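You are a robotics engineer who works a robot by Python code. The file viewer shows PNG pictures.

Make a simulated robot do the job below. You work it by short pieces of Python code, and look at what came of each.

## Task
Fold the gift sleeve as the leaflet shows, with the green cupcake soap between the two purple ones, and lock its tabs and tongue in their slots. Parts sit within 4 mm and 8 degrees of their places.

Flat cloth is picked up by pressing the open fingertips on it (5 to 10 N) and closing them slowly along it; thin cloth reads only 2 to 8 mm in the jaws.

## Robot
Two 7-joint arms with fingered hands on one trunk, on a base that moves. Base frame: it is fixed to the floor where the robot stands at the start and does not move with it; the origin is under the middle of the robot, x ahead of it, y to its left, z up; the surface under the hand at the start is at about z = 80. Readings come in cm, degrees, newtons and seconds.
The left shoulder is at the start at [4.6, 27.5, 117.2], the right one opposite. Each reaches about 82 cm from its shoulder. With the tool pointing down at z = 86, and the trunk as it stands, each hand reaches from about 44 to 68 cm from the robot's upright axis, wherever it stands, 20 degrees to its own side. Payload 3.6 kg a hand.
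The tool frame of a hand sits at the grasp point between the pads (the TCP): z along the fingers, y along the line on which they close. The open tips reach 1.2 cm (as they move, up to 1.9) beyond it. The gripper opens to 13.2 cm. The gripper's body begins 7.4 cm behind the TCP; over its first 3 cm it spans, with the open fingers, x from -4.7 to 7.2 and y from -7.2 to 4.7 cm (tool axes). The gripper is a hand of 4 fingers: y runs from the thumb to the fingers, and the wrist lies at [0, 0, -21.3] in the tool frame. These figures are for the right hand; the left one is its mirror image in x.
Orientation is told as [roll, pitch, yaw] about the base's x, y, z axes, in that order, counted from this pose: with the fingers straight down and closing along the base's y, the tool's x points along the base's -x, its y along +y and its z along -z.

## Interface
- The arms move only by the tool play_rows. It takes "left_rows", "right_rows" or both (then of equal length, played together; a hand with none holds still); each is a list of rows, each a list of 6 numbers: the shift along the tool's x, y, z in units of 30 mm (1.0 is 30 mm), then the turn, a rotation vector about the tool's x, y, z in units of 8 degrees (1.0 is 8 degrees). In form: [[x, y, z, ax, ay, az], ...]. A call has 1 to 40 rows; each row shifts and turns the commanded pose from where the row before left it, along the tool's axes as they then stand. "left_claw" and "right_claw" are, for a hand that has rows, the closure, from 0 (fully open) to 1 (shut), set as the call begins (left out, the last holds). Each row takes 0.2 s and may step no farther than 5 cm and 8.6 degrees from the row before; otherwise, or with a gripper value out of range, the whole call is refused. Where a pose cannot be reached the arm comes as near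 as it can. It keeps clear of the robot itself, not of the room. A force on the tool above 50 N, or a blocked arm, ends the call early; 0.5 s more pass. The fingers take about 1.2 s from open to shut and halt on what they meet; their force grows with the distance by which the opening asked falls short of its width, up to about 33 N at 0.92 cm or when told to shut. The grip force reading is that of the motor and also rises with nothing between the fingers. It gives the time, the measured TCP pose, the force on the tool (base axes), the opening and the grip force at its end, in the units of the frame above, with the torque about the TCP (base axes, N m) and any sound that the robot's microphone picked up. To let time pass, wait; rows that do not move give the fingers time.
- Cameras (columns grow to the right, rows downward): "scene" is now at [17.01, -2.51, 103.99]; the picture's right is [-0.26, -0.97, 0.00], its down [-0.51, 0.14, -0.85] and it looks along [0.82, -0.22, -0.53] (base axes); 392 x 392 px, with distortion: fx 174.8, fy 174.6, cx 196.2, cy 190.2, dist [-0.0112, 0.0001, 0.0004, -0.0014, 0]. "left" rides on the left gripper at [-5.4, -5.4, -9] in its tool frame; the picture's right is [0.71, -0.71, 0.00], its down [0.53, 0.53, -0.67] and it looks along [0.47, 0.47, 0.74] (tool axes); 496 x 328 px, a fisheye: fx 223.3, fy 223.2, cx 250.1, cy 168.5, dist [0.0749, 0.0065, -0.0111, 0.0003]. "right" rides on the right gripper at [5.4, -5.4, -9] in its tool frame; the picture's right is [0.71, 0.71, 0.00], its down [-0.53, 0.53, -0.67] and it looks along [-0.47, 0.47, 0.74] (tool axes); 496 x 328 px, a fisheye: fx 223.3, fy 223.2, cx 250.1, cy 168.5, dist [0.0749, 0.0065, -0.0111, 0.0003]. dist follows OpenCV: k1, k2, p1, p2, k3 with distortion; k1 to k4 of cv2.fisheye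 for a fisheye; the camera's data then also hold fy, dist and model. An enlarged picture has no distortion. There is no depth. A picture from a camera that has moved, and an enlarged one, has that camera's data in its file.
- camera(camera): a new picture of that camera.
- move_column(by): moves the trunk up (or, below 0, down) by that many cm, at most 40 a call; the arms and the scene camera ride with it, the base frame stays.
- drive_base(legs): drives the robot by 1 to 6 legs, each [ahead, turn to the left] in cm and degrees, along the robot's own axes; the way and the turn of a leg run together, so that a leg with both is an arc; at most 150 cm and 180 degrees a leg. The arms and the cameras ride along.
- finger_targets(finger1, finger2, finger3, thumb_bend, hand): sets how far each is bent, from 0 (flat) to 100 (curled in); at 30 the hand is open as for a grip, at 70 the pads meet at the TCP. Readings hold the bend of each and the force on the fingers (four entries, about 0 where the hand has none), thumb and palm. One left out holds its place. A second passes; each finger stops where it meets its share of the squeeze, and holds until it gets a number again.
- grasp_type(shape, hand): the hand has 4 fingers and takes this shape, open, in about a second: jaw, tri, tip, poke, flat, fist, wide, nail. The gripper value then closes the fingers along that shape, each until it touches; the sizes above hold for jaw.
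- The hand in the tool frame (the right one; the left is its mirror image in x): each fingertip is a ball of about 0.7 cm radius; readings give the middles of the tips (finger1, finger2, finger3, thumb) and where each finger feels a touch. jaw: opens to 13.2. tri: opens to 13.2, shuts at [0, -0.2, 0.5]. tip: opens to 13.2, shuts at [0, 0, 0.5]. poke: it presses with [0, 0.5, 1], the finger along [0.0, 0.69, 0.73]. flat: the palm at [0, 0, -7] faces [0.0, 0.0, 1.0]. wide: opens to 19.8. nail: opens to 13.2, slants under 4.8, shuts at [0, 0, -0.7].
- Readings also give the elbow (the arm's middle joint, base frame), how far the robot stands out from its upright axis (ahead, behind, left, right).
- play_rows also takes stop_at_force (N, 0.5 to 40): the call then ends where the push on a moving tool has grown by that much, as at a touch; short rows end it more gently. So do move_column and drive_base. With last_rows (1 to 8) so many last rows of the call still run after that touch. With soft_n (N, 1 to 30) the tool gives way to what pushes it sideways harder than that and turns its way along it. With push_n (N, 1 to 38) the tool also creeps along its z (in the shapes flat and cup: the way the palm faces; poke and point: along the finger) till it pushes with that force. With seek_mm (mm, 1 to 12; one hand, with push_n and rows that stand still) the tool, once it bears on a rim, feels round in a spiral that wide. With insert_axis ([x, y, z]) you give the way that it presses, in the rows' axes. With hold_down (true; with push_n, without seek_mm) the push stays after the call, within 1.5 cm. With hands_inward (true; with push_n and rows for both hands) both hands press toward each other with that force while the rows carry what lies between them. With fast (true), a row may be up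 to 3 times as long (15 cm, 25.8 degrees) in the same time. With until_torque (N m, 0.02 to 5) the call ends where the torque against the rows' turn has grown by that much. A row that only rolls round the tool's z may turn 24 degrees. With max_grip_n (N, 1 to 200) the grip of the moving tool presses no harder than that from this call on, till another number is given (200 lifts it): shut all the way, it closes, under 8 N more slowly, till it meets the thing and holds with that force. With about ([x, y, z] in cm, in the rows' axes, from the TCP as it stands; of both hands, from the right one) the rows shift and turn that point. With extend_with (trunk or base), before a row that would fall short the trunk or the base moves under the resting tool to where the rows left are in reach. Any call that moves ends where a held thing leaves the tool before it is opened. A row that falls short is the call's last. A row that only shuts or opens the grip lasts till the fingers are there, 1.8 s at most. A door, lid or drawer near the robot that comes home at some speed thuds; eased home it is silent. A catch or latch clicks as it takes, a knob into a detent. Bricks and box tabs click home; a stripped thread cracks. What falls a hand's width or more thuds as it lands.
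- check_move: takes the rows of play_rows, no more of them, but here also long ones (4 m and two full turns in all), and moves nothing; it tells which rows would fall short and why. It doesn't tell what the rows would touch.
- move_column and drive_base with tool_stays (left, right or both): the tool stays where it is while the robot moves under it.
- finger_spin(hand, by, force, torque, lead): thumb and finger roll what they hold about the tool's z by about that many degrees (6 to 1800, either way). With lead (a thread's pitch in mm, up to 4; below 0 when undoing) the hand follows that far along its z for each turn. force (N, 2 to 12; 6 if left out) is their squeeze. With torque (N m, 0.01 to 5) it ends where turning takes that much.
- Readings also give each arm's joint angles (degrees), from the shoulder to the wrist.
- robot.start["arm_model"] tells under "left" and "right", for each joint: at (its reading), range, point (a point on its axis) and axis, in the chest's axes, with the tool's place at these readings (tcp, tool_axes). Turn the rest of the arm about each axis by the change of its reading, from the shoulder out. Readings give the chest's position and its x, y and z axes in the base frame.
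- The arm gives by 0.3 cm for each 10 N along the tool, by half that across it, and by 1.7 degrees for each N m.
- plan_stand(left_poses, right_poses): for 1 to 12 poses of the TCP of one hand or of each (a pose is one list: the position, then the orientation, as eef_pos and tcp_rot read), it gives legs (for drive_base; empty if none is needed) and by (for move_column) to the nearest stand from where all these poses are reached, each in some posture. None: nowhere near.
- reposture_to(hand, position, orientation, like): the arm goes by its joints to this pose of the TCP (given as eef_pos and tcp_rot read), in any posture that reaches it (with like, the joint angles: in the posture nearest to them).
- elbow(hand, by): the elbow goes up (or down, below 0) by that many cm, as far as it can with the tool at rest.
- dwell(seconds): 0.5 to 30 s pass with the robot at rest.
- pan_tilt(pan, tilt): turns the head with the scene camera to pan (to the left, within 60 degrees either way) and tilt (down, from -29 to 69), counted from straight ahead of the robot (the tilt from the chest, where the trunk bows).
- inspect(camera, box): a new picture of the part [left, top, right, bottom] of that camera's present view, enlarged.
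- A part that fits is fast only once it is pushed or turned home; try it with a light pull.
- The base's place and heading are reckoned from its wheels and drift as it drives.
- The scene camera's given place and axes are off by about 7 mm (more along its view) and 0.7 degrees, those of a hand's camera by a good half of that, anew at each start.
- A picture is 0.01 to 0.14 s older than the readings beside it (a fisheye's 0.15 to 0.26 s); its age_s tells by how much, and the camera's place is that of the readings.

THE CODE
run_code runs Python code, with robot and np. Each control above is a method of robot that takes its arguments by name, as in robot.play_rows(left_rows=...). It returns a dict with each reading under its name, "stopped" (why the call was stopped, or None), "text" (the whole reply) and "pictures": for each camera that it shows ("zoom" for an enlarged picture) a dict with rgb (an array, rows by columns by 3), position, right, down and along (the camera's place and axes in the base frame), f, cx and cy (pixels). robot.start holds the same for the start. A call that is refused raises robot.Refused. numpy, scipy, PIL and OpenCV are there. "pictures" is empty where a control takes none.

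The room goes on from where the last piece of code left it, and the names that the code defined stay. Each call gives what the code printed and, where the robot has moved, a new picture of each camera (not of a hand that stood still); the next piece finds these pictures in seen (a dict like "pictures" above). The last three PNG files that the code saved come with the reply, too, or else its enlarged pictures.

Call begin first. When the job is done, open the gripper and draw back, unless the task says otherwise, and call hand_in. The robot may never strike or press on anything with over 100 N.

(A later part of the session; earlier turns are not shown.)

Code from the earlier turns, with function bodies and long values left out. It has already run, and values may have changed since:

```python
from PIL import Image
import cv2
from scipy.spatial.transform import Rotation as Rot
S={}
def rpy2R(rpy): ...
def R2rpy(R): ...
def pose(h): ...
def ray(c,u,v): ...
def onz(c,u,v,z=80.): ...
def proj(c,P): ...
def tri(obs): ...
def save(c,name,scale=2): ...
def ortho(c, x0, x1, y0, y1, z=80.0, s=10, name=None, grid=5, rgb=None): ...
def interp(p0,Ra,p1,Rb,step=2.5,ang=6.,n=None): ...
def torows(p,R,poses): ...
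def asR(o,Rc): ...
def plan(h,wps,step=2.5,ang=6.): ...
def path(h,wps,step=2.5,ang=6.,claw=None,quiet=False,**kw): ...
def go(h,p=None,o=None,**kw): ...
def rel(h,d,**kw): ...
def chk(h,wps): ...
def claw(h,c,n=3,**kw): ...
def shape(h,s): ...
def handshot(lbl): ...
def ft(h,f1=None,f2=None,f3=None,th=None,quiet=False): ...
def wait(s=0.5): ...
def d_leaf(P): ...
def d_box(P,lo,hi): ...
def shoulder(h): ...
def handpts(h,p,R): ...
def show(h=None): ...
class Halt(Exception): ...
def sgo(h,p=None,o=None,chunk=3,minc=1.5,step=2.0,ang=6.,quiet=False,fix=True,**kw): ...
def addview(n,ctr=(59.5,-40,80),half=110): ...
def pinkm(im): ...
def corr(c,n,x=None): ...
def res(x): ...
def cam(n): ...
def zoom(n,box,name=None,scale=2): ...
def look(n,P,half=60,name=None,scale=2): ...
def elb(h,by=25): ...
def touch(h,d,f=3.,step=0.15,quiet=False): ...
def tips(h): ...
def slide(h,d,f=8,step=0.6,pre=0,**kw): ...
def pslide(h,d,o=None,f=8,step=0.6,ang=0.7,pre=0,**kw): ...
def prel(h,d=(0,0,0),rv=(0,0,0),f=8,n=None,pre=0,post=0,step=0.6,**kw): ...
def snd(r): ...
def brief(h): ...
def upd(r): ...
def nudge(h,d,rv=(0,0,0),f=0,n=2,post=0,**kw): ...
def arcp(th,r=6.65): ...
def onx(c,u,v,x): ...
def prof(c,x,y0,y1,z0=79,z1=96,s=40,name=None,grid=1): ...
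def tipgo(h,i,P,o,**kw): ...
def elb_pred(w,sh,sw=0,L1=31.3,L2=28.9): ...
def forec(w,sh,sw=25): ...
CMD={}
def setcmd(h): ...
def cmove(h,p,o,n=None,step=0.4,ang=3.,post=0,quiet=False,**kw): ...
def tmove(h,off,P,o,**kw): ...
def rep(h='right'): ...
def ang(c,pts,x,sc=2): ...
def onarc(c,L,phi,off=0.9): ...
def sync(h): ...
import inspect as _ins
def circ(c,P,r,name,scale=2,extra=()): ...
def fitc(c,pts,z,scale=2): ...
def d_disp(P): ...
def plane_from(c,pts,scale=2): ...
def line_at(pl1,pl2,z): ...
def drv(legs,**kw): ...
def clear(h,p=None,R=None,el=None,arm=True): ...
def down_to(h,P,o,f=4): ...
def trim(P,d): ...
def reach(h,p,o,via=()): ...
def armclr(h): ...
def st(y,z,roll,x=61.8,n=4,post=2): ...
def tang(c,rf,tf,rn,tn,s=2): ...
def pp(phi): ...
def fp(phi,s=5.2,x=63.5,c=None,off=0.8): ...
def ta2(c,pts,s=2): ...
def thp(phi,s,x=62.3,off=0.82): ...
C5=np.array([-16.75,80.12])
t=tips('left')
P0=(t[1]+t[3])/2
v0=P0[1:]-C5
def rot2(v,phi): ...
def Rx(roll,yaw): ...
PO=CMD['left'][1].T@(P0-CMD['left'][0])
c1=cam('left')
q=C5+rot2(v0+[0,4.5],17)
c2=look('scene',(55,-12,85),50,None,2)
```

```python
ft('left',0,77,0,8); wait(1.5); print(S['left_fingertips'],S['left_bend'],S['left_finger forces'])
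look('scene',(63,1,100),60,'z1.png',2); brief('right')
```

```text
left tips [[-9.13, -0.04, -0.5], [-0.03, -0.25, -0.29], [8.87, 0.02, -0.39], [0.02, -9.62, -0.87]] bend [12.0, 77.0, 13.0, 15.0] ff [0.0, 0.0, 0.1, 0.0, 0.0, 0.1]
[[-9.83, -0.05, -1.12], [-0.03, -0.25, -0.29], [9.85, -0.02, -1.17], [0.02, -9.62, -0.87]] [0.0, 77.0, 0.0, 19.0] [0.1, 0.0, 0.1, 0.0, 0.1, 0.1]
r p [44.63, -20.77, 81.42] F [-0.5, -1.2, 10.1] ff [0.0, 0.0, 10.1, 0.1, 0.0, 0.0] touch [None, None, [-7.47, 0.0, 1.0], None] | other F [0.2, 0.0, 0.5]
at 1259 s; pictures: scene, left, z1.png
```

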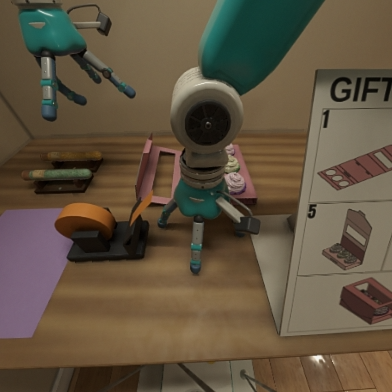

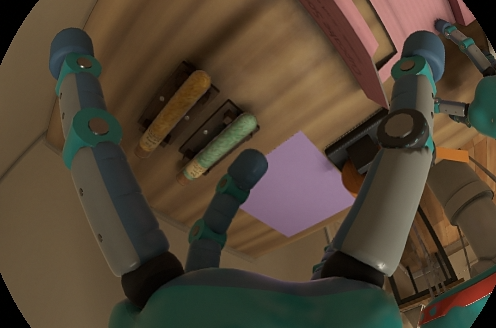

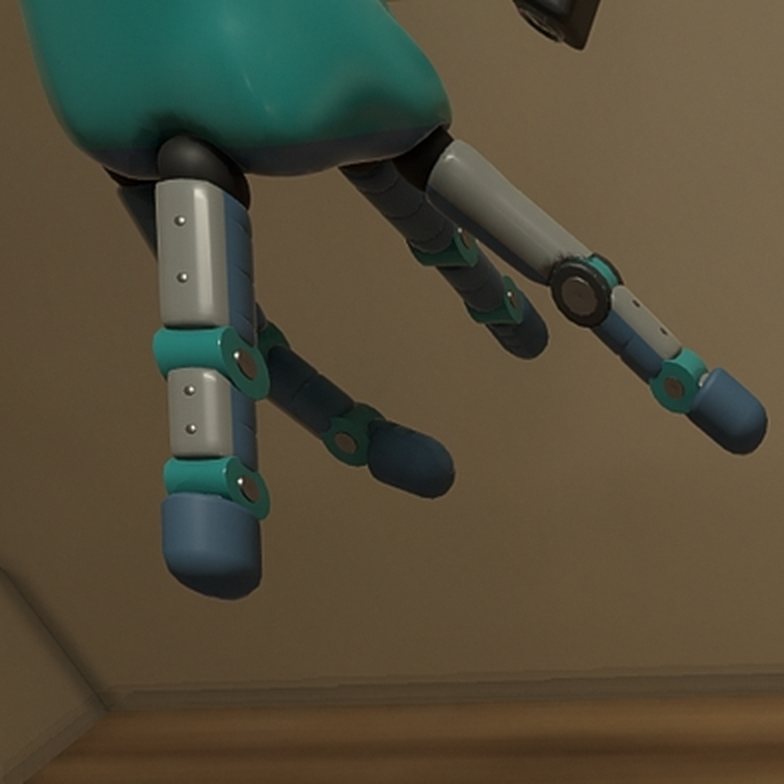

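```python
TO=np.array(S['left_fingertips'][3]); oT=(7,0,0)
def tp5(phi,x=62.6):
    a=np.radians(phi)
    if phi<58: q=C5+9.4*np.array([np.cos(a),np.sin(a)])+np.array([0.35,-1.1])
    else: q=C5+8.45*np.array([np.cos(a),np.sin(a)])+0.8*np.array([np.sin(a),-np.cos(a)])
    return np.array([x,q[0],q[1]])
tipgo('left',3,(62.6,-5.8,86),oT,step=1.5,minc=0.0)
setcmd('left')
tmove('left',TO,(62.6,-6.0,81.4),oT,step=0.5,post=1,stop_at_force=3); print(tips('left'))
for phi in (15,24,33,42,51,60):
    r=tmove('left',TO,tp5(phi),oT,n=4,quiet=True)
    print(phi,tp5(phi).round(2),tips('left')[3].round(2),S['left_finger forces'],S['left_contact_force'],S.get('left_touch'),S['right_contact_force'])
    if r['stopped']: break
c1=cam('left'); save(c1,'z1.png',2)
c2=look('scene',(55,-13,85),50,None,2);
prof(c2,50.6,-22,-2,79,94,40,'z3.png');
```

```text
left pos [62.49, 3.88, 86.43] rot [6.9, -0.3, -0.5] F [-0.2, 0.2, 0.5] w 12.23 ff [0.1, 0.1, 0.0, 0.0, 0.0, 0.0] elb [46.09, 17.16, 125.96] clr (1.6, 'hand-rack')
[[72.31  3.61 87.59]
 [62.52  3.6  86.69]
 [52.63  3.81 87.54]
 [62.39 -5.77 86.14]]
l p [62.63, 3.68, 81.42] F [-0.9, 0.1, -0.4] ff [0.1, 0.1, 0.0, 0.1, 0.0, 0.1] touch None | other F [-1.3, 0.4, 9.7]
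[[72.47  3.51 82.44]
 [62.66  3.4  81.68]
 [52.79  3.5  82.66]
 [62.62 -5.97 81.11]]
15 [62.6  -7.32 81.45] [62.86 -7.29 81.38] [0.1, 0.0, 0.1, 0.0, 0.0, 0.0] [-0.1, 0.4, 0.1] None [-0.6, 0.1, 8.4]
24 [62.6  -7.81 82.84] [62.76 -7.9  83.  ] [0.0, 0.1, 0.0, 0.0, 1.0, 0.0] [-0.7, 1.0, -0.5] [None, None, None, [0.22, -10.16, -1.66]] [-0.4, -0.4, 8.4]
33 [62.6  -8.52 84.14] [62.6  -8.28 83.67] [0.1, 0.1, 0.0, 0.1, 0.5, 0.0] [-0.1, 0.2, -0.3] [None, None, None, [-0.07, -9.84, -1.06]] [1.1, 0.4, 8.5]
42 [62.6  -9.41 85.31] [62.67 -9.15 85.05] [0.0, 0.0, 0.0, 0.0, 0.9, 0.0] [0.1, 1.2, -0.9] [None, None, None, [-0.01, -9.72, -1.3]] [1.3, 0.5, 8.5]
51 [ 62.6  -10.48  86.33] [ 62.72 -10.91  86.31] [0.0, 0.0, 0.0, 0.1, 1.0, 0.0] [0.0, 0.5, -1.2] [None, None, None, [0.34, -10.33, -1.84]] [-0.5, 0.2, 7.9]
60 [ 62.6  -11.83  87.04] [ 62.76 -11.98  87.19] [0.1, 0.1, 0.0, 0.1, 1.0, 0.0] [0.8, 0.6, 0.2] [None, None, None, [0.16, -10.29, -1.74]] [0.0, -1.6, 10.6]
at 1273 s; pictures: scene, left, z1.png, z3.png
```

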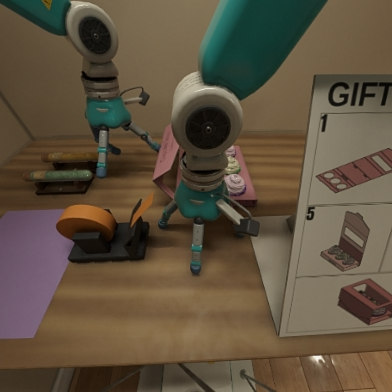

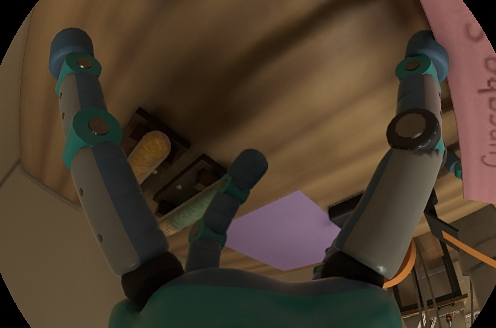

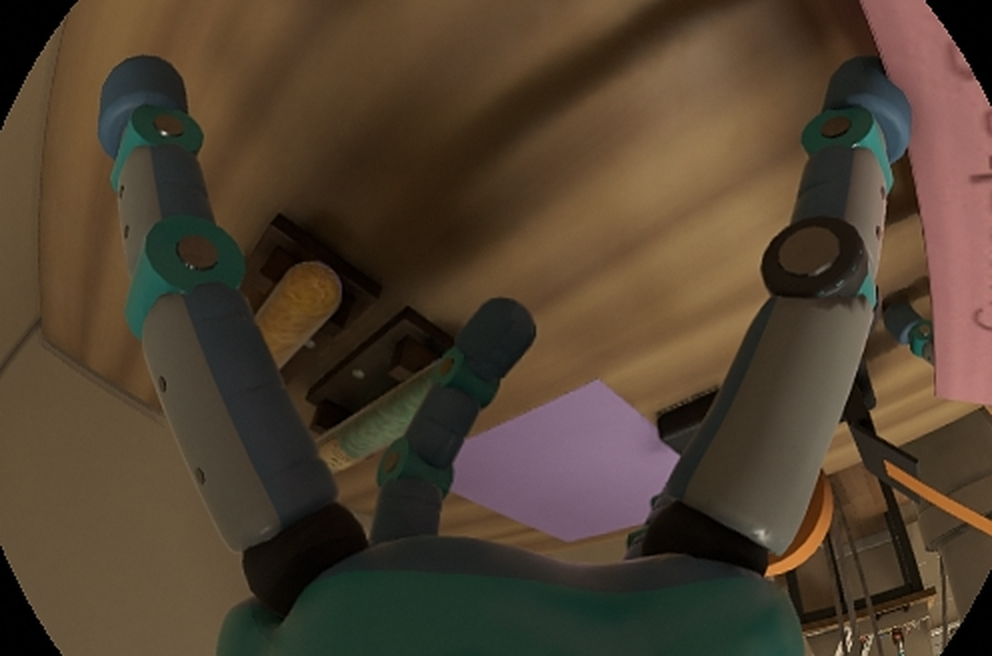

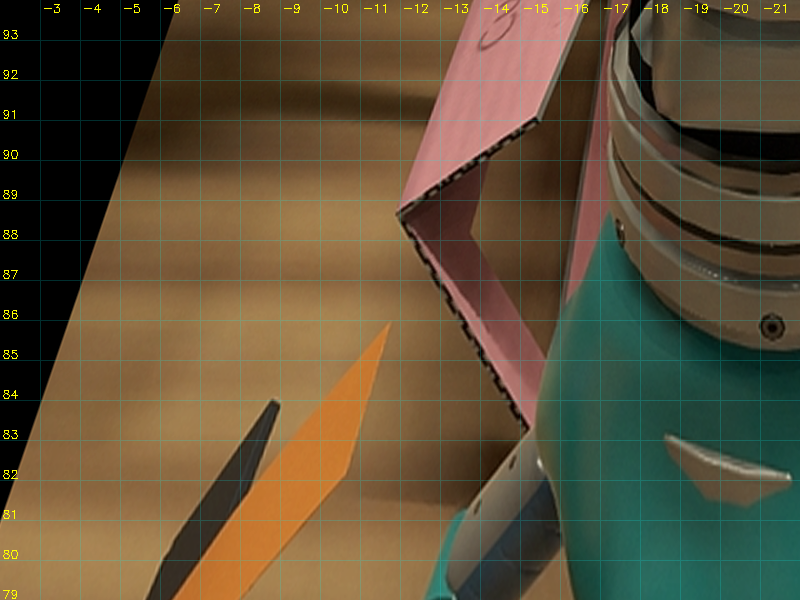

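```python
for phi in (70,80,89,96,102,108):
    r=tmove('left',TO,tp5(phi),oT,n=4,quiet=True)
    print(phi,tp5(phi).round(2),tips('left')[3].round(2),S['left_finger forces'],S['left_contact_force'],S['right_contact_force'],S['right_finger forces'])
    if r['stopped'] or S['left_finger forces'][4]>2.2: break
wait(0.5)
c1=cam('right'); save(c1,'z1.png',2)
prof(c1,50.7,-34,-12,79,92,40,'z2.png');
c2=look('scene',(55,-18,88),50,'z3.png',2);
```

```text
70 [ 62.6  -13.11  87.79] [ 62.81 -13.29  87.73] [0.1, 0.0, 0.0, 0.0, 1.2, 0.0] [0.3, 0.3, -1.4] [0.2, -0.5, 10.4] [0.0, 0.0, 9.9, 0.0, 0.1, 0.1]
80 [ 62.6  -14.49  88.3 ] [ 62.79 -14.6   88.35] [0.0, 0.1, 0.0, 0.1, 1.2, 0.0] [0.0, 1.4, -1.1] [0.7, -0.6, 9.0] [0.0, 0.0, 9.1, 0.0, 0.0, 0.0]
89 [ 62.6  -15.8   88.55] [ 62.9  -16.03  88.82] [0.0, 0.0, 0.0, 0.0, 1.1, 0.0] [0.4, 1.3, -1.1] [0.3, 0.5, 10.1] [0.1, 0.0, 9.6, 0.0, 0.1, 0.1]
96 [ 62.6  -16.84  88.61] [ 62.65 -17.24  88.67] [0.1, 0.1, 0.1, 0.0, 1.0, 0.0] [0.0, 1.0, -0.4] [0.6, 0.0, 7.9] [0.0, 0.0, 9.5, 0.0, 0.1, 0.0]
102 [ 62.6  -17.72  88.55] [ 62.84 -17.58  88.35] [0.1, 0.0, 0.1, 0.0, 1.0, 0.0] [0.6, 1.4, -0.4] [0.6, -0.9, 9.0] [0.1, 0.0, 9.3, 0.0, 0.1, 0.0]
108 [ 62.6 -18.6  88.4] [ 62.69 -17.72  87.93] [0.1, 0.0, 0.0, 0.0, 0.6, 0.0] [-0.9, 0.3, 0.0] [-1.1, 0.1, 10.6] [0.1, 0.0, 10.1, 0.0, 0.0, 0.1]
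at 1281 s; pictures: scene, left, z1.png, z2.png, z3.png
```

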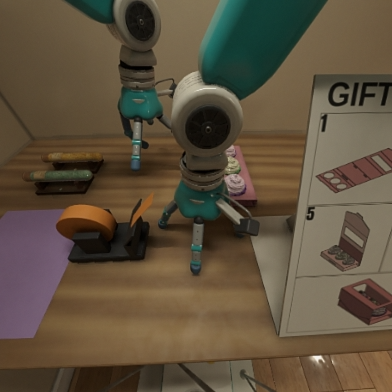

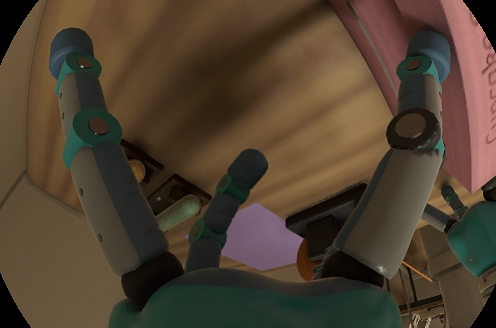

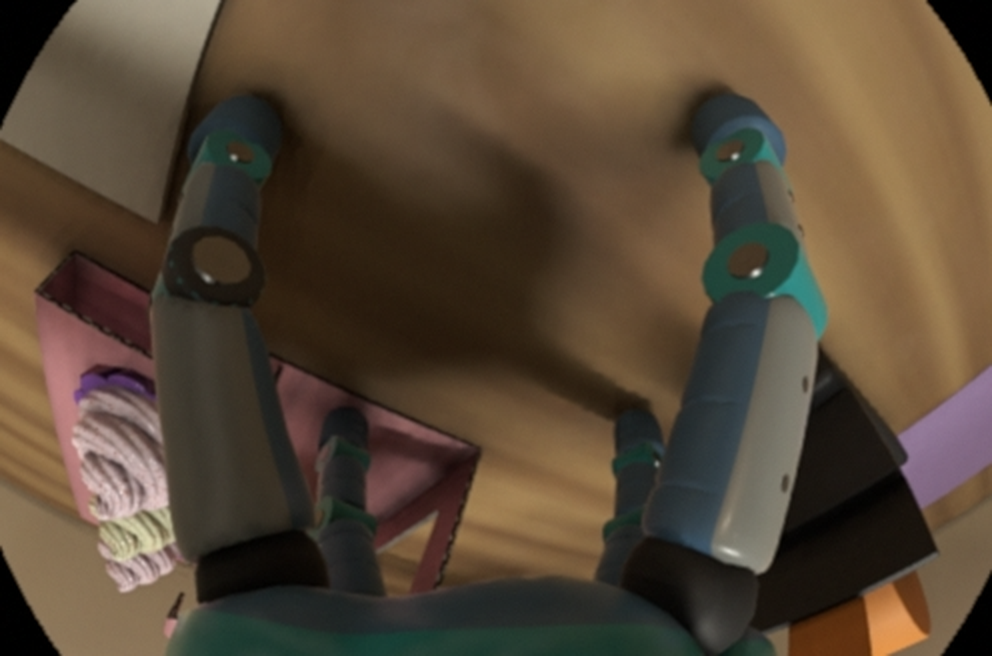

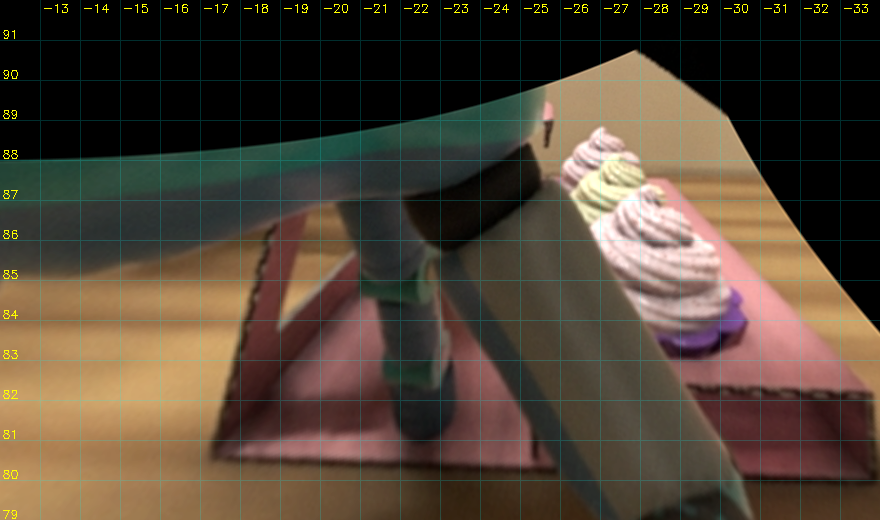

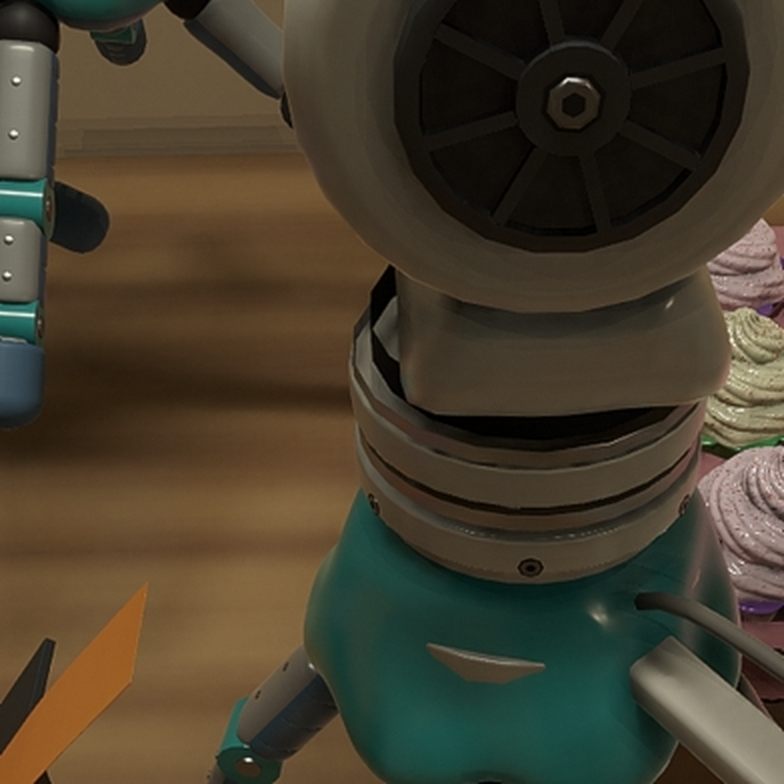

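```python
print(tips('left')[3],S['left_fingertips'][3],S['left_eef_pos'],CMD['left'][0])
r=tmove('left',TO,tp5(111),oT,n=3,post=2,quiet=True); print(tips('left')[3],S['left_finger forces'])
c1=cam('right'); prof(c1,50.7,-34,-12,79,92,40,'z2.png');
for phi in (98,86,74,62,54):
    r=tmove('left',TO,tp5(phi),oT,n=3,quiet=True)
wait(0.5); print(S['left_finger forces'])
c2=look('scene',(55,-13,85),50,None,2);
prof(c2,50.6,-22,-2,79,94,40,'z3.png');
```

```text
[ 62.89 -18.84  88.67] [-0.02, -9.86, -1.3] [62.85, -8.9, 88.55] [62.62 -8.95 88.71]
[ 62.76 -19.42  88.43] [0.0, 0.0, 0.0, 0.0, 0.8, 0.0]
[0.0, 0.1, 0.0, 0.0, 0.0, 0.0]
at 1289 s; pictures: scene, left, z2.png, z3.png
```

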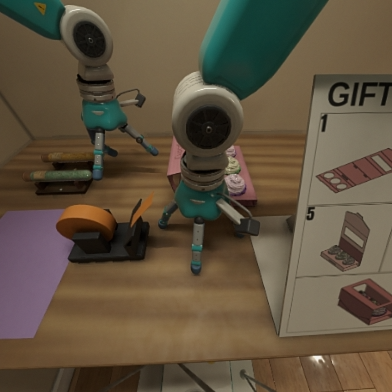

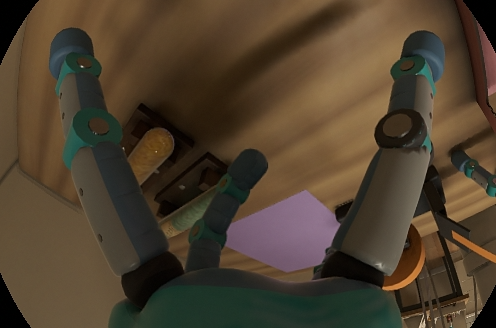

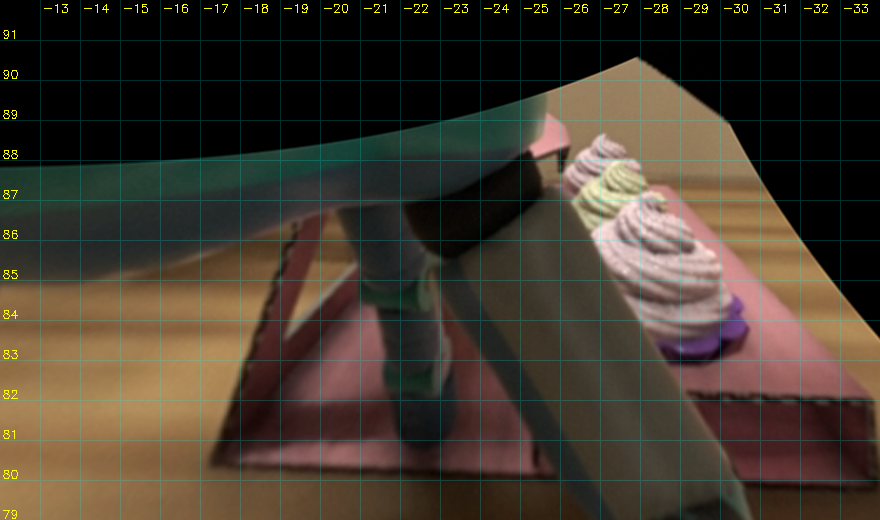

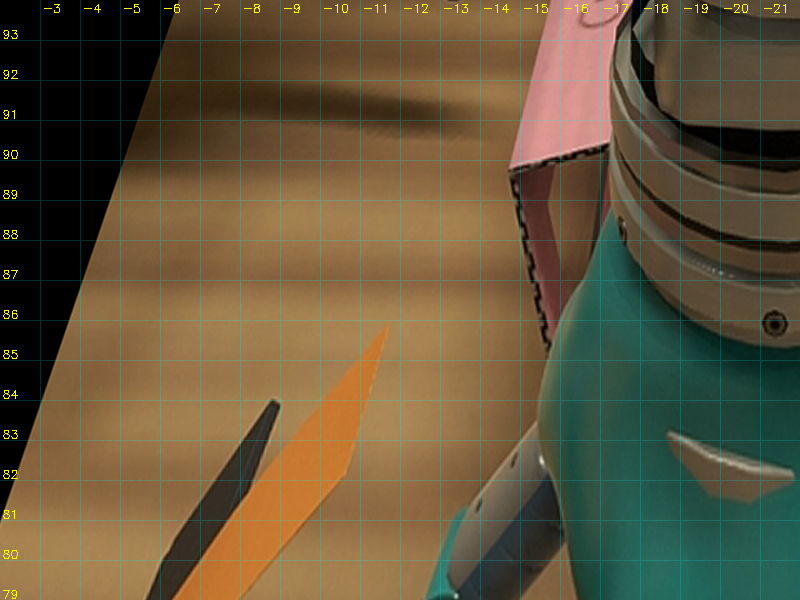

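```python
p,R=pose('right'); setcmd('right')
cmove('right',p+[-0.3,0,1.0],R,step=0.4)
cmove('right',(43.0,-20.8,84.6),(0,0,-10),step=0.5,post=1)
cmove('right',(42.2,-20.9,84.6),(0,0,-33),step=0.5,post=1); print(clear('right'),armclr('right'))
ft('right',30,30,8,30); wait(1.0); print(S['right_fingertips']); print(tips('right'))
c1=cam('right'); save(c1,'z1.png',2)
im=ortho(c1,46,60,-35,-20,82.3,45,'z2.png',1)
c2=look('scene',(43.7,-26,100),100,'z3.png',2);
```

```text
r p [43.93, -20.85, 82.01] F [1.1, 0.2, -0.7] ff [0.1, 0.1, 0.1, 0.1, 0.0, 0.0] touch None | other F [0.0, -0.3, -0.9]
r p [42.95, -20.89, 84.31] F [-0.3, -0.5, -0.3] ff [0.1, 0.1, 0.0, 0.1, 0.0, 0.0] touch None | other F [0.2, -0.3, -0.3]
r p [42.06, -20.72, 84.49] F [0.2, -0.2, -0.6] ff [0.1, 0.1, 0.0, 0.1, 0.0, 0.0] touch None | other F [0.4, -0.6, 1.0]
(2.2, 'hand-disp') 2.6
right tips [[7.34, 0.02, 0.48], [0.01, 7.27, 0.51], [-9.27, 0.03, -0.8], [0.02, -7.33, 0.49]] bend [30.0, 30.0, 9.0, 25.0] ff [0.0, 0.0, 0.0, 0.1, 0.1, 0.0]
[[7.34, 0.02, 0.48], [0.01, 7.27, 0.51], [-9.39, -0.01, -0.85], [0.02, -7.33, 0.49]]
[[ 35.92 -16.67  84.26]
 [ 46.01 -14.62  83.92]
 [ 49.94 -25.86  85.13]
 [ 38.02 -26.83  84.17]]
at 1296 s; pictures: scene, right, z1.png, z2.png, z3.png
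```

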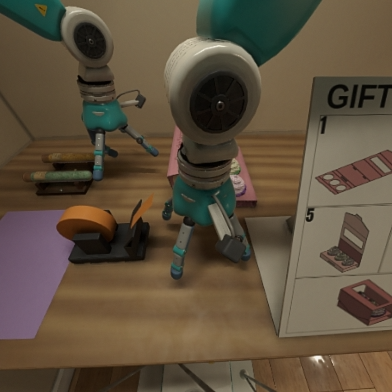

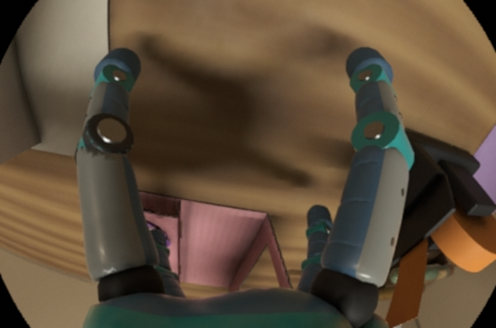

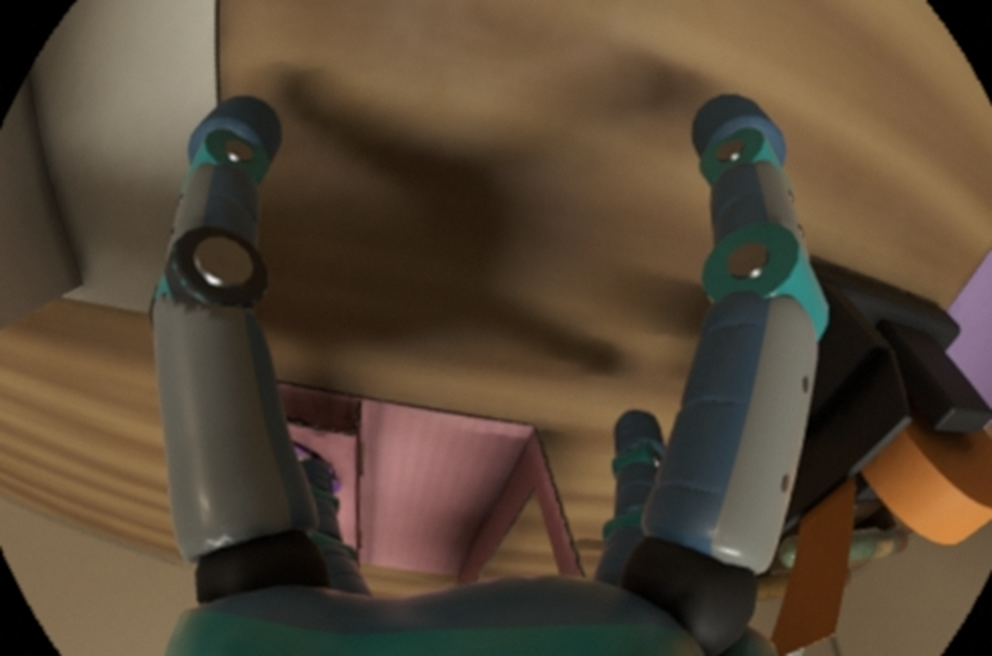

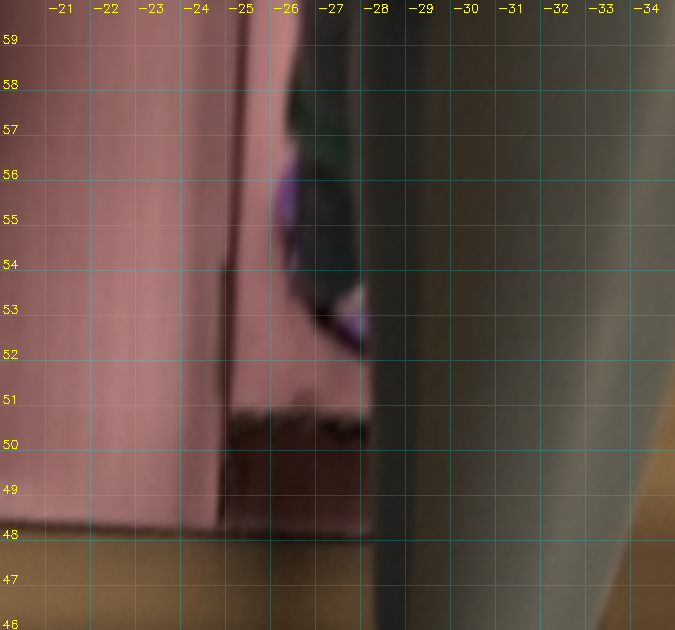

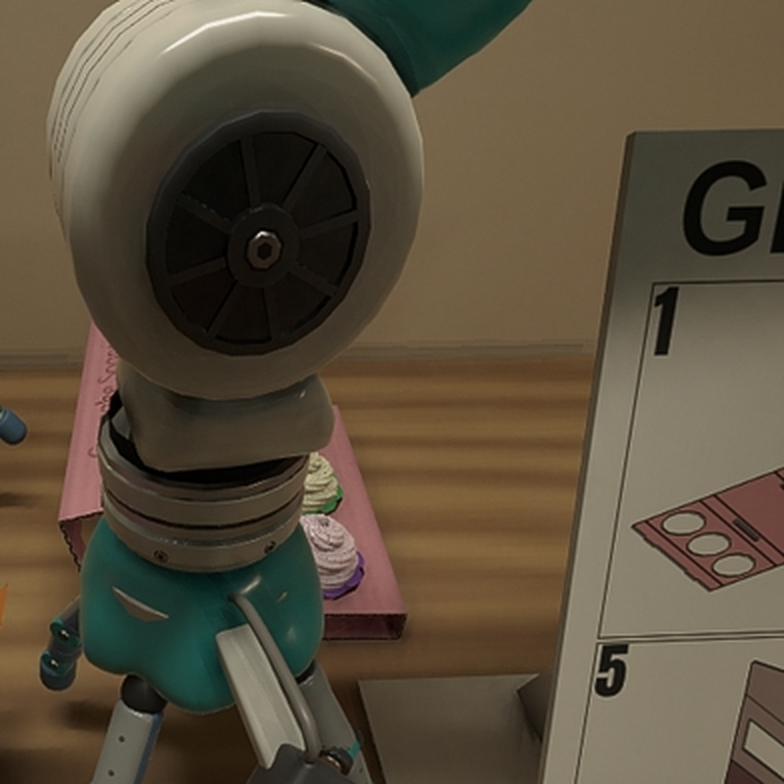

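```python
show(); print(tips('left')); print(tips('right'))
cl=cam('left'); cr=cam('right'); cs=cam('scene')
save(cl,'l.png',2); save(cr,'r.png',2); save(cs,'s.png',2)
print(cl['position'],cr['position'],cs['position'])
```

```text
left pos [62.7, -1.24, 86.72] rot [7.0, 0.4, 0.0] F [0.5, -0.2, 0.8] w 12.24 ff [0.0, 0.0, 0.0, 0.0, 0.0, 0.1] elb [47.24, 13.38, 125.18] clr (4.9, 'hand-rack')
right pos [42.06, -20.71, 84.54] rot [-0.9, 1.6, -33.2] F [0.3, -0.1, -0.7] w 8.81 ff [0.0, 0.0, 0.0, 0.0, 0.0, 0.1] elb [43.15, -36.17, 130.37] clr (2.1, 'hand-disp')
[[ 72.54  -1.43  87.76]
 [ 62.73  -1.52  86.98]
 [ 52.86  -1.4   87.95]
 [ 62.67 -10.81  86.41]]
[[ 35.92 -16.67  84.26]
 [ 46.01 -14.62  83.92]
 [ 49.94 -25.86  85.13]
 [ 38.02 -26.83  84.17]]
[68.05 -7.84 95.58] [ 34.52 -22.16  93.57] [ 26.55 -18.83 110.37]
at 1296 s; pictures: l.png, r.png, s.png
```

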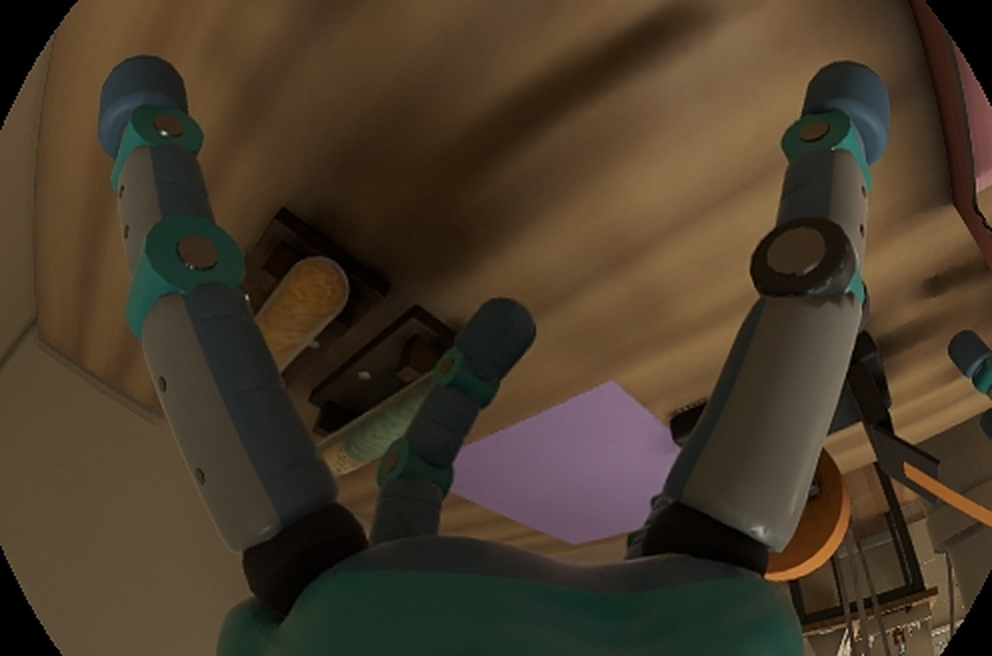

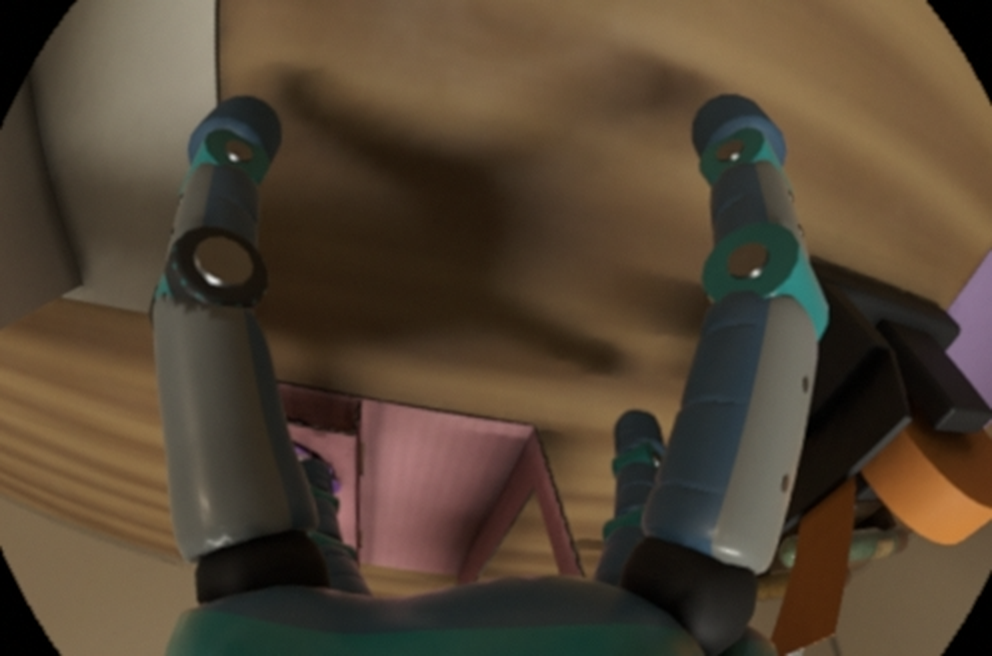

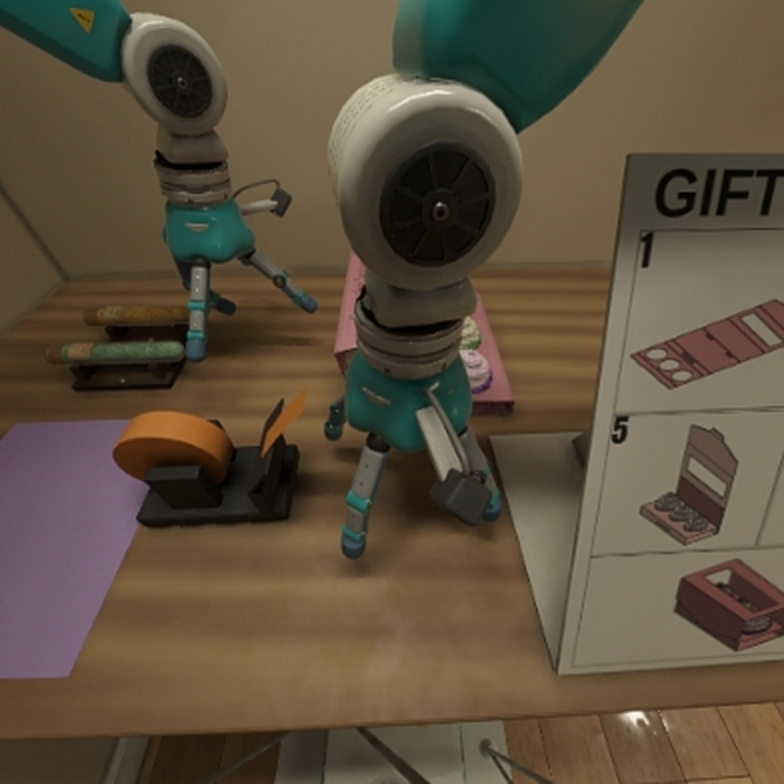

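```python
setcmd('right'); O3=np.array(S['right_fingertips'][2]); print(O3)
tmove('right',O3,(51.3,-26.35,84.0),(0,0,-33),post=3)
print(tips('right'), clear('right'))
cr=cam('right')
def mark(c,Ps,name,scale=2,col=(255,255,0)):
    im=cv2.resize(c['rgb'],None,fx=scale,fy=scale,interpolation=cv2.INTER_CUBIC); im=np.clip(im.astype(float)*1.3,0,255).astype(np.uint8)
    for u,v in proj(c,Ps): cv2.circle(im,(int((u+.5)*scale),int((v+.5)*scale)),3,col,1)
    Image.fromarray(im).save(name)
prof(cr,50.7,-34,-10,79,90,40,'p.png')
z=look('right',(51,-26,82.5),45)
mark(z,[(50.7,-24.8,82.3),(50.7,-24.1,80.1),(50.7,-24.8,80.1),tips('right')[2]]+[(54.4+3*np.cos(a),-28.6+3*np.sin(a),82.75) for a in np.linspace(0,6.28,24)],'z.png',2)
```

```text
[-9.39 -0.01 -0.85]
r p [43.38, -21.32, 82.85] F [-0.2, -0.3, 0.6] ff [0.0, 0.1, 0.0, 0.0, 0.1, 0.0] touch None | other F [0.5, -0.2, 0.8]
[[ 37.21 -17.35  82.33]
 [ 47.29 -15.19  82.37]
 [ 51.28 -26.39  83.75]
 [ 39.42 -27.48  82.33]] (1.3, 'fore-leaf')
at 1298 s; pictures: scene, right, p.png, z.png
```

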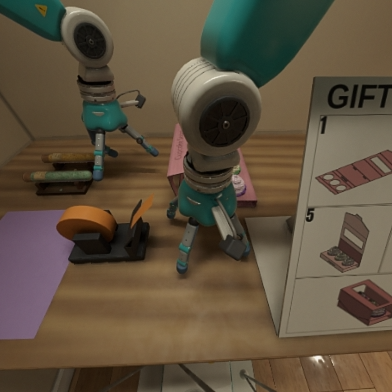

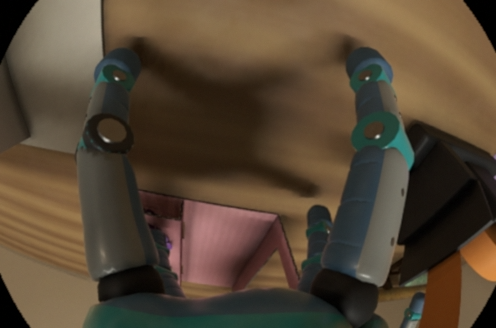

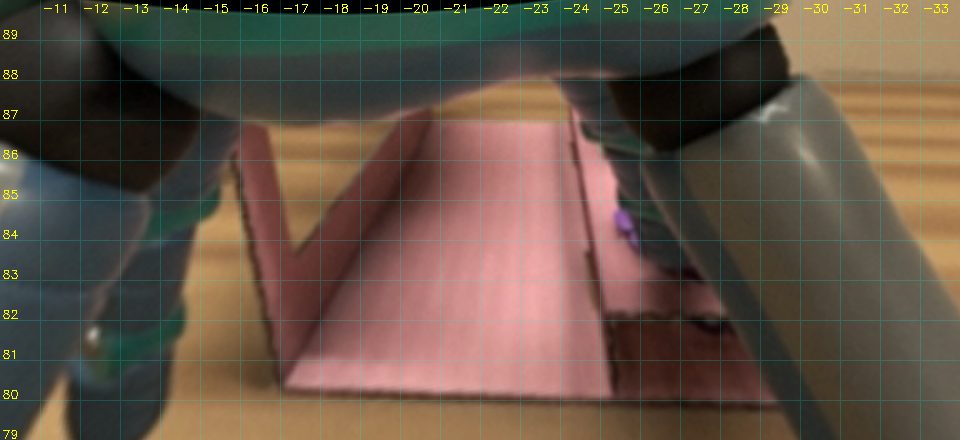

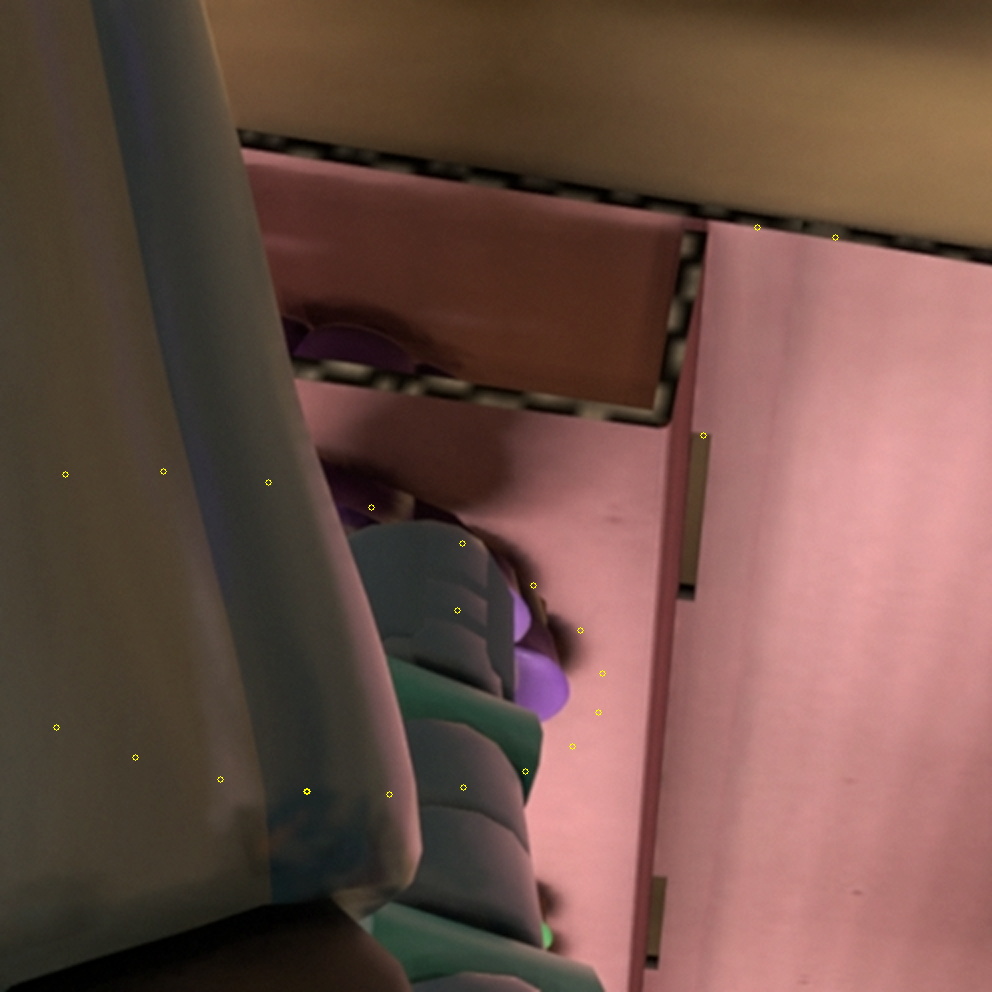

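```python
r=touch('right',(0.05,0,-1.2),f=1.5,step=0.1)
print(r['stopped']); print(tips('right'), S.get('right_touch'))
```

```text
right pos [43.41, -21.36, 81.9] rot [0.2, -0.6, -32.7] F [1.2, 0.4, 1.4] w 8.81 ff [0.1, 0.1, 1.1, 0.0, 0.0, 0.0] elb [43.02, -35.78, 128.38] clr (0.8, 'fore-leaf')
STOPPED stopped in row 13 (right hand): the force on the tool changed by as much as was asked; the commanded pose now lies on the row's line, as far along as the tool got
stopped in row 13 (right hand): the force on the tool changed by as much as was asked; the commanded pose now lies on the row's line, as far along as the tool got
[[ 37.25 -17.38  81.34]
 [ 47.33 -15.24  81.42]
 [ 51.3  -26.44  82.85]
 [ 39.44 -27.52  81.38]] [None, None, [-9.37, -0.05, -0.36], None]
at 1301 s; pictures: scene, right
```

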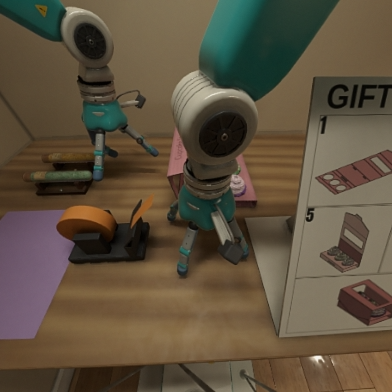

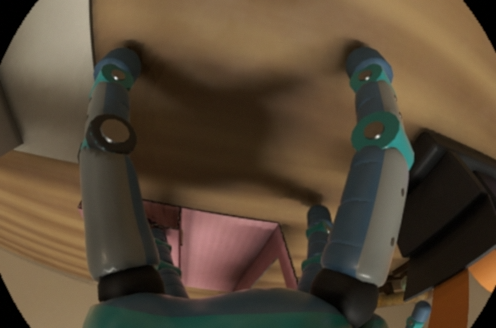

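```python
r=prel('right',f=3.5,n=4,post=3,hold_down=True)
print(r['text'][:400]); print(tips('right'), S.get('right_touch'))
cr=cam('right'); prof(cr,50.65,-34,-10,79,90,40,'p.png')
```

```text
right pos [43.43, -21.21, 81.67] rot [0.3, -0.8, -32.8] F [-0.4, 0.4, 4.0] w 8.8 ff [0.0, 0.0, 4.2, 0.0, 0.1, 0.1] elb [42.98, -35.61, 128.44] clr (0.9, 'fore-leaf')
time: 1302.4
left_eef_pos: [62.76, -1.21, 86.54]
left_tcp_rot: [7.0, 0.4, 0.0]
left_contact_force: [-0.3, 1.0, -0.2]
left_mean force: [0.05, 0.03, -0.15]
left_torque: [0.04, -0.03, -0.03]
left_grip_width: 12.24
left_grip_force: 0.0
left_shape: fingers
left_bend: [0.0, 77.0, 0.0, 17.0]
left_finger forces: [0.1, 0.1, 0.0, 0.1, 0.0, 0.0]
left_fingertips: [[-9.83, -0.05, -1.12], [-0.03, -0.25, -0.29],
[[ 37.28 -17.22  81.09]
 [ 47.37 -15.1   81.2 ]
 [ 51.4  -26.27  82.6 ]
 [ 39.45 -27.36  81.14]] [None, None, [-9.46, 0.07, -0.33], None]
at 1302 s; pictures: scene, p.png
```

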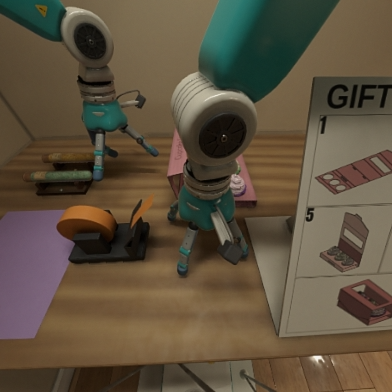

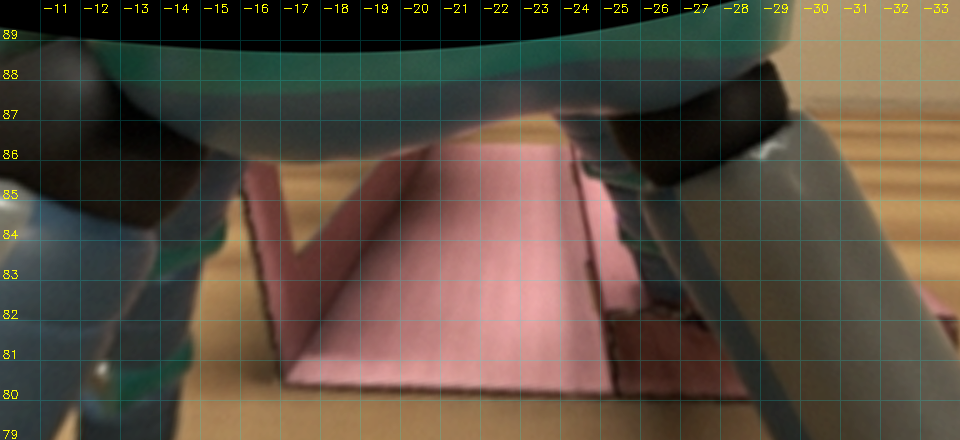

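```python
C5=np.array([-16.9,80.12]); C4=np.array([-24.3,80.12])
def onflap(c5,d=1.5,press=0.,x=61.3,c6=87):
    q=np.array([9.4,0])+rot2([d,-(0.78-press)],c6); q=C5+rot2(q,c5); return np.array([x,q[0],q[1]])
print(onflap(78.5),onflap(55,press=.25))
setcmd('left')
tmove('left',TO,(61.3,-10.8,92),(3,0,0),step=1.0)
tmove('left',TO,onflap(78.5,press=-1.0),(3,0,0),step=1.0,post=2)
for pr in [-0.4,-0.2,0,0.15,0.3,0.45]:
    tmove('left',TO,onflap(78.5,press=pr),(3,0,0),post=3,quiet=True)
    print(pr,tips('left')[3],S['left_finger forces'],S['left_mean force'],S['left_touch'][3])
    if S['left_finger forces'][4]>1.2 or S['left_finger forces'][3]>1.2: break
cr=cam('right'); prof(cr,50.65,-34,-10,79,90,40,'p.png')
```

```text
[ 61.3  -16.28  90.46] [ 61.3  -12.36  89.16]
l p [61.38, -1.29, 91.72] F [-0.2, 0.7, 0.3] ff [0.0, 0.0, 0.0, 0.0, 0.0, 0.0] touch None | other F [-1.2, 0.2, 1.8]
l p [61.26, -6.54, 91.01] F [-0.1, -0.3, 0.0] ff [0.1, 0.1, 0.1, 0.0, 0.1, 0.1] touch None | other F [-1.2, -0.1, 2.4]
Traceback (most recent call last):
  File "code183", line 10, in <module>
    print(pr,tips('left')[3],S['left_finger forces'],S['left_mean force'],S['left_touch'][3])
                                                                          ~^^^^^^^^^^^^^^
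KeyError: 'left_touch'
at 1307 s; pictures: scene, right, left
```

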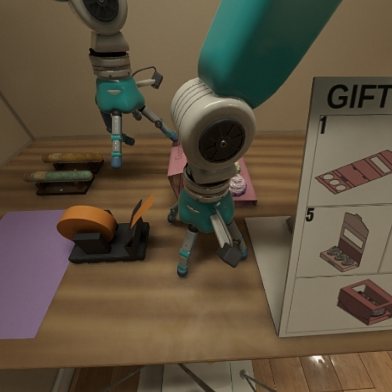

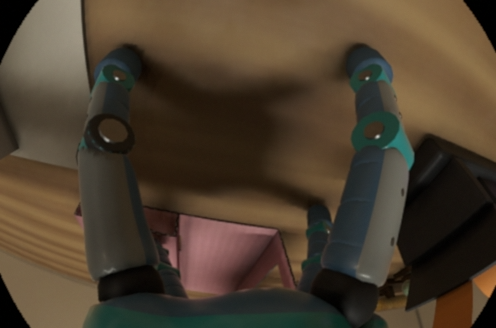

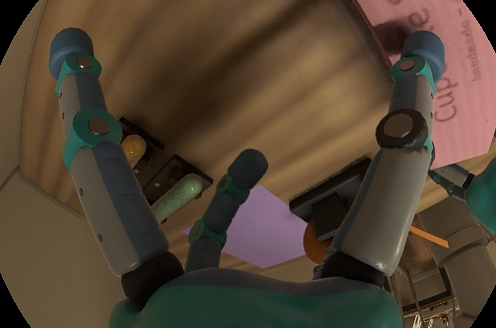

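```python
def st():
    return 'tip %s ffL %s FL %s tch %s | ffR %s FR %s'%(tips('left')[3],S['left_finger forces'][:5],S.get('left_mean force'),(S.get('left_touch') or [None]*4)[3],S['right_finger forces'][:4],S.get('right_mean force'))
print(st())
for pr in [-0.2,0,0.15,0.3,0.45]:
    tmove('left',TO,onflap(78.5,press=pr),(3,0,0),post=3,quiet=True)
    print(pr,st())
    if max(S['left_finger forces'])>1.2: break
cr=cam('right'); prof(cr,50.65,-34,-10,79,90,40,'p.png')
```

```text
tip [ 61.38 -16.02  90.8 ] ffL [0.1, 0.0, 0.0, 0.0, 0.0] FL [0.19, 0.08, 0.09] tch None | ffR [0.0, 0.1, 4.2, 0.0] FR [-1.44, 0.93, 3.01]
-0.2 tip [ 61.4  -16.25  90.69] ffL [0.1, 0.0, 0.0, 0.0, 0.0] FL [0.15, 0.06, 0.12] tch None | ffR [0.1, 0.0, 4.0, 0.0] FR [-1.83, 0.71, 3.1]
0 tip [ 61.42 -16.28  90.72] ffL [0.0, 0.0, 0.1, 0.1, 0.1] FL [0.02, 0.12, -0.09] tch None | ffR [0.1, 0.1, 4.0, 0.1] FR [-1.67, 0.82, 2.62]
0.15 tip [ 61.41 -16.28  90.4 ] ffL [0.0, 0.0, 0.0, 0.1, 0.1] FL [-0.19, -0.18, -0.01] tch None | ffR [0.0, 0.0, 4.1, 0.1] FR [-1.69, 0.68, 3.19]
0.3 tip [ 61.2  -16.3   90.27] ffL [0.0, 0.1, 0.0, 0.0, 0.1] FL [-0.01, -0.1, -0.24] tch None | ffR [0.0, 0.1, 4.1, 0.1] FR [-1.54, 0.87, 3.14]
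0.45 tip [ 61.32 -16.41  90.16] ffL [0.0, 0.1, 0.0, 0.1, 0.2] FL [0.1, 0.59, 0.19] tch None | ffR [0.0, 0.0, 4.1, 0.1] FR [-1.3, 0.77, 2.89]
at 1312 s; pictures: scene, left, p.png
```

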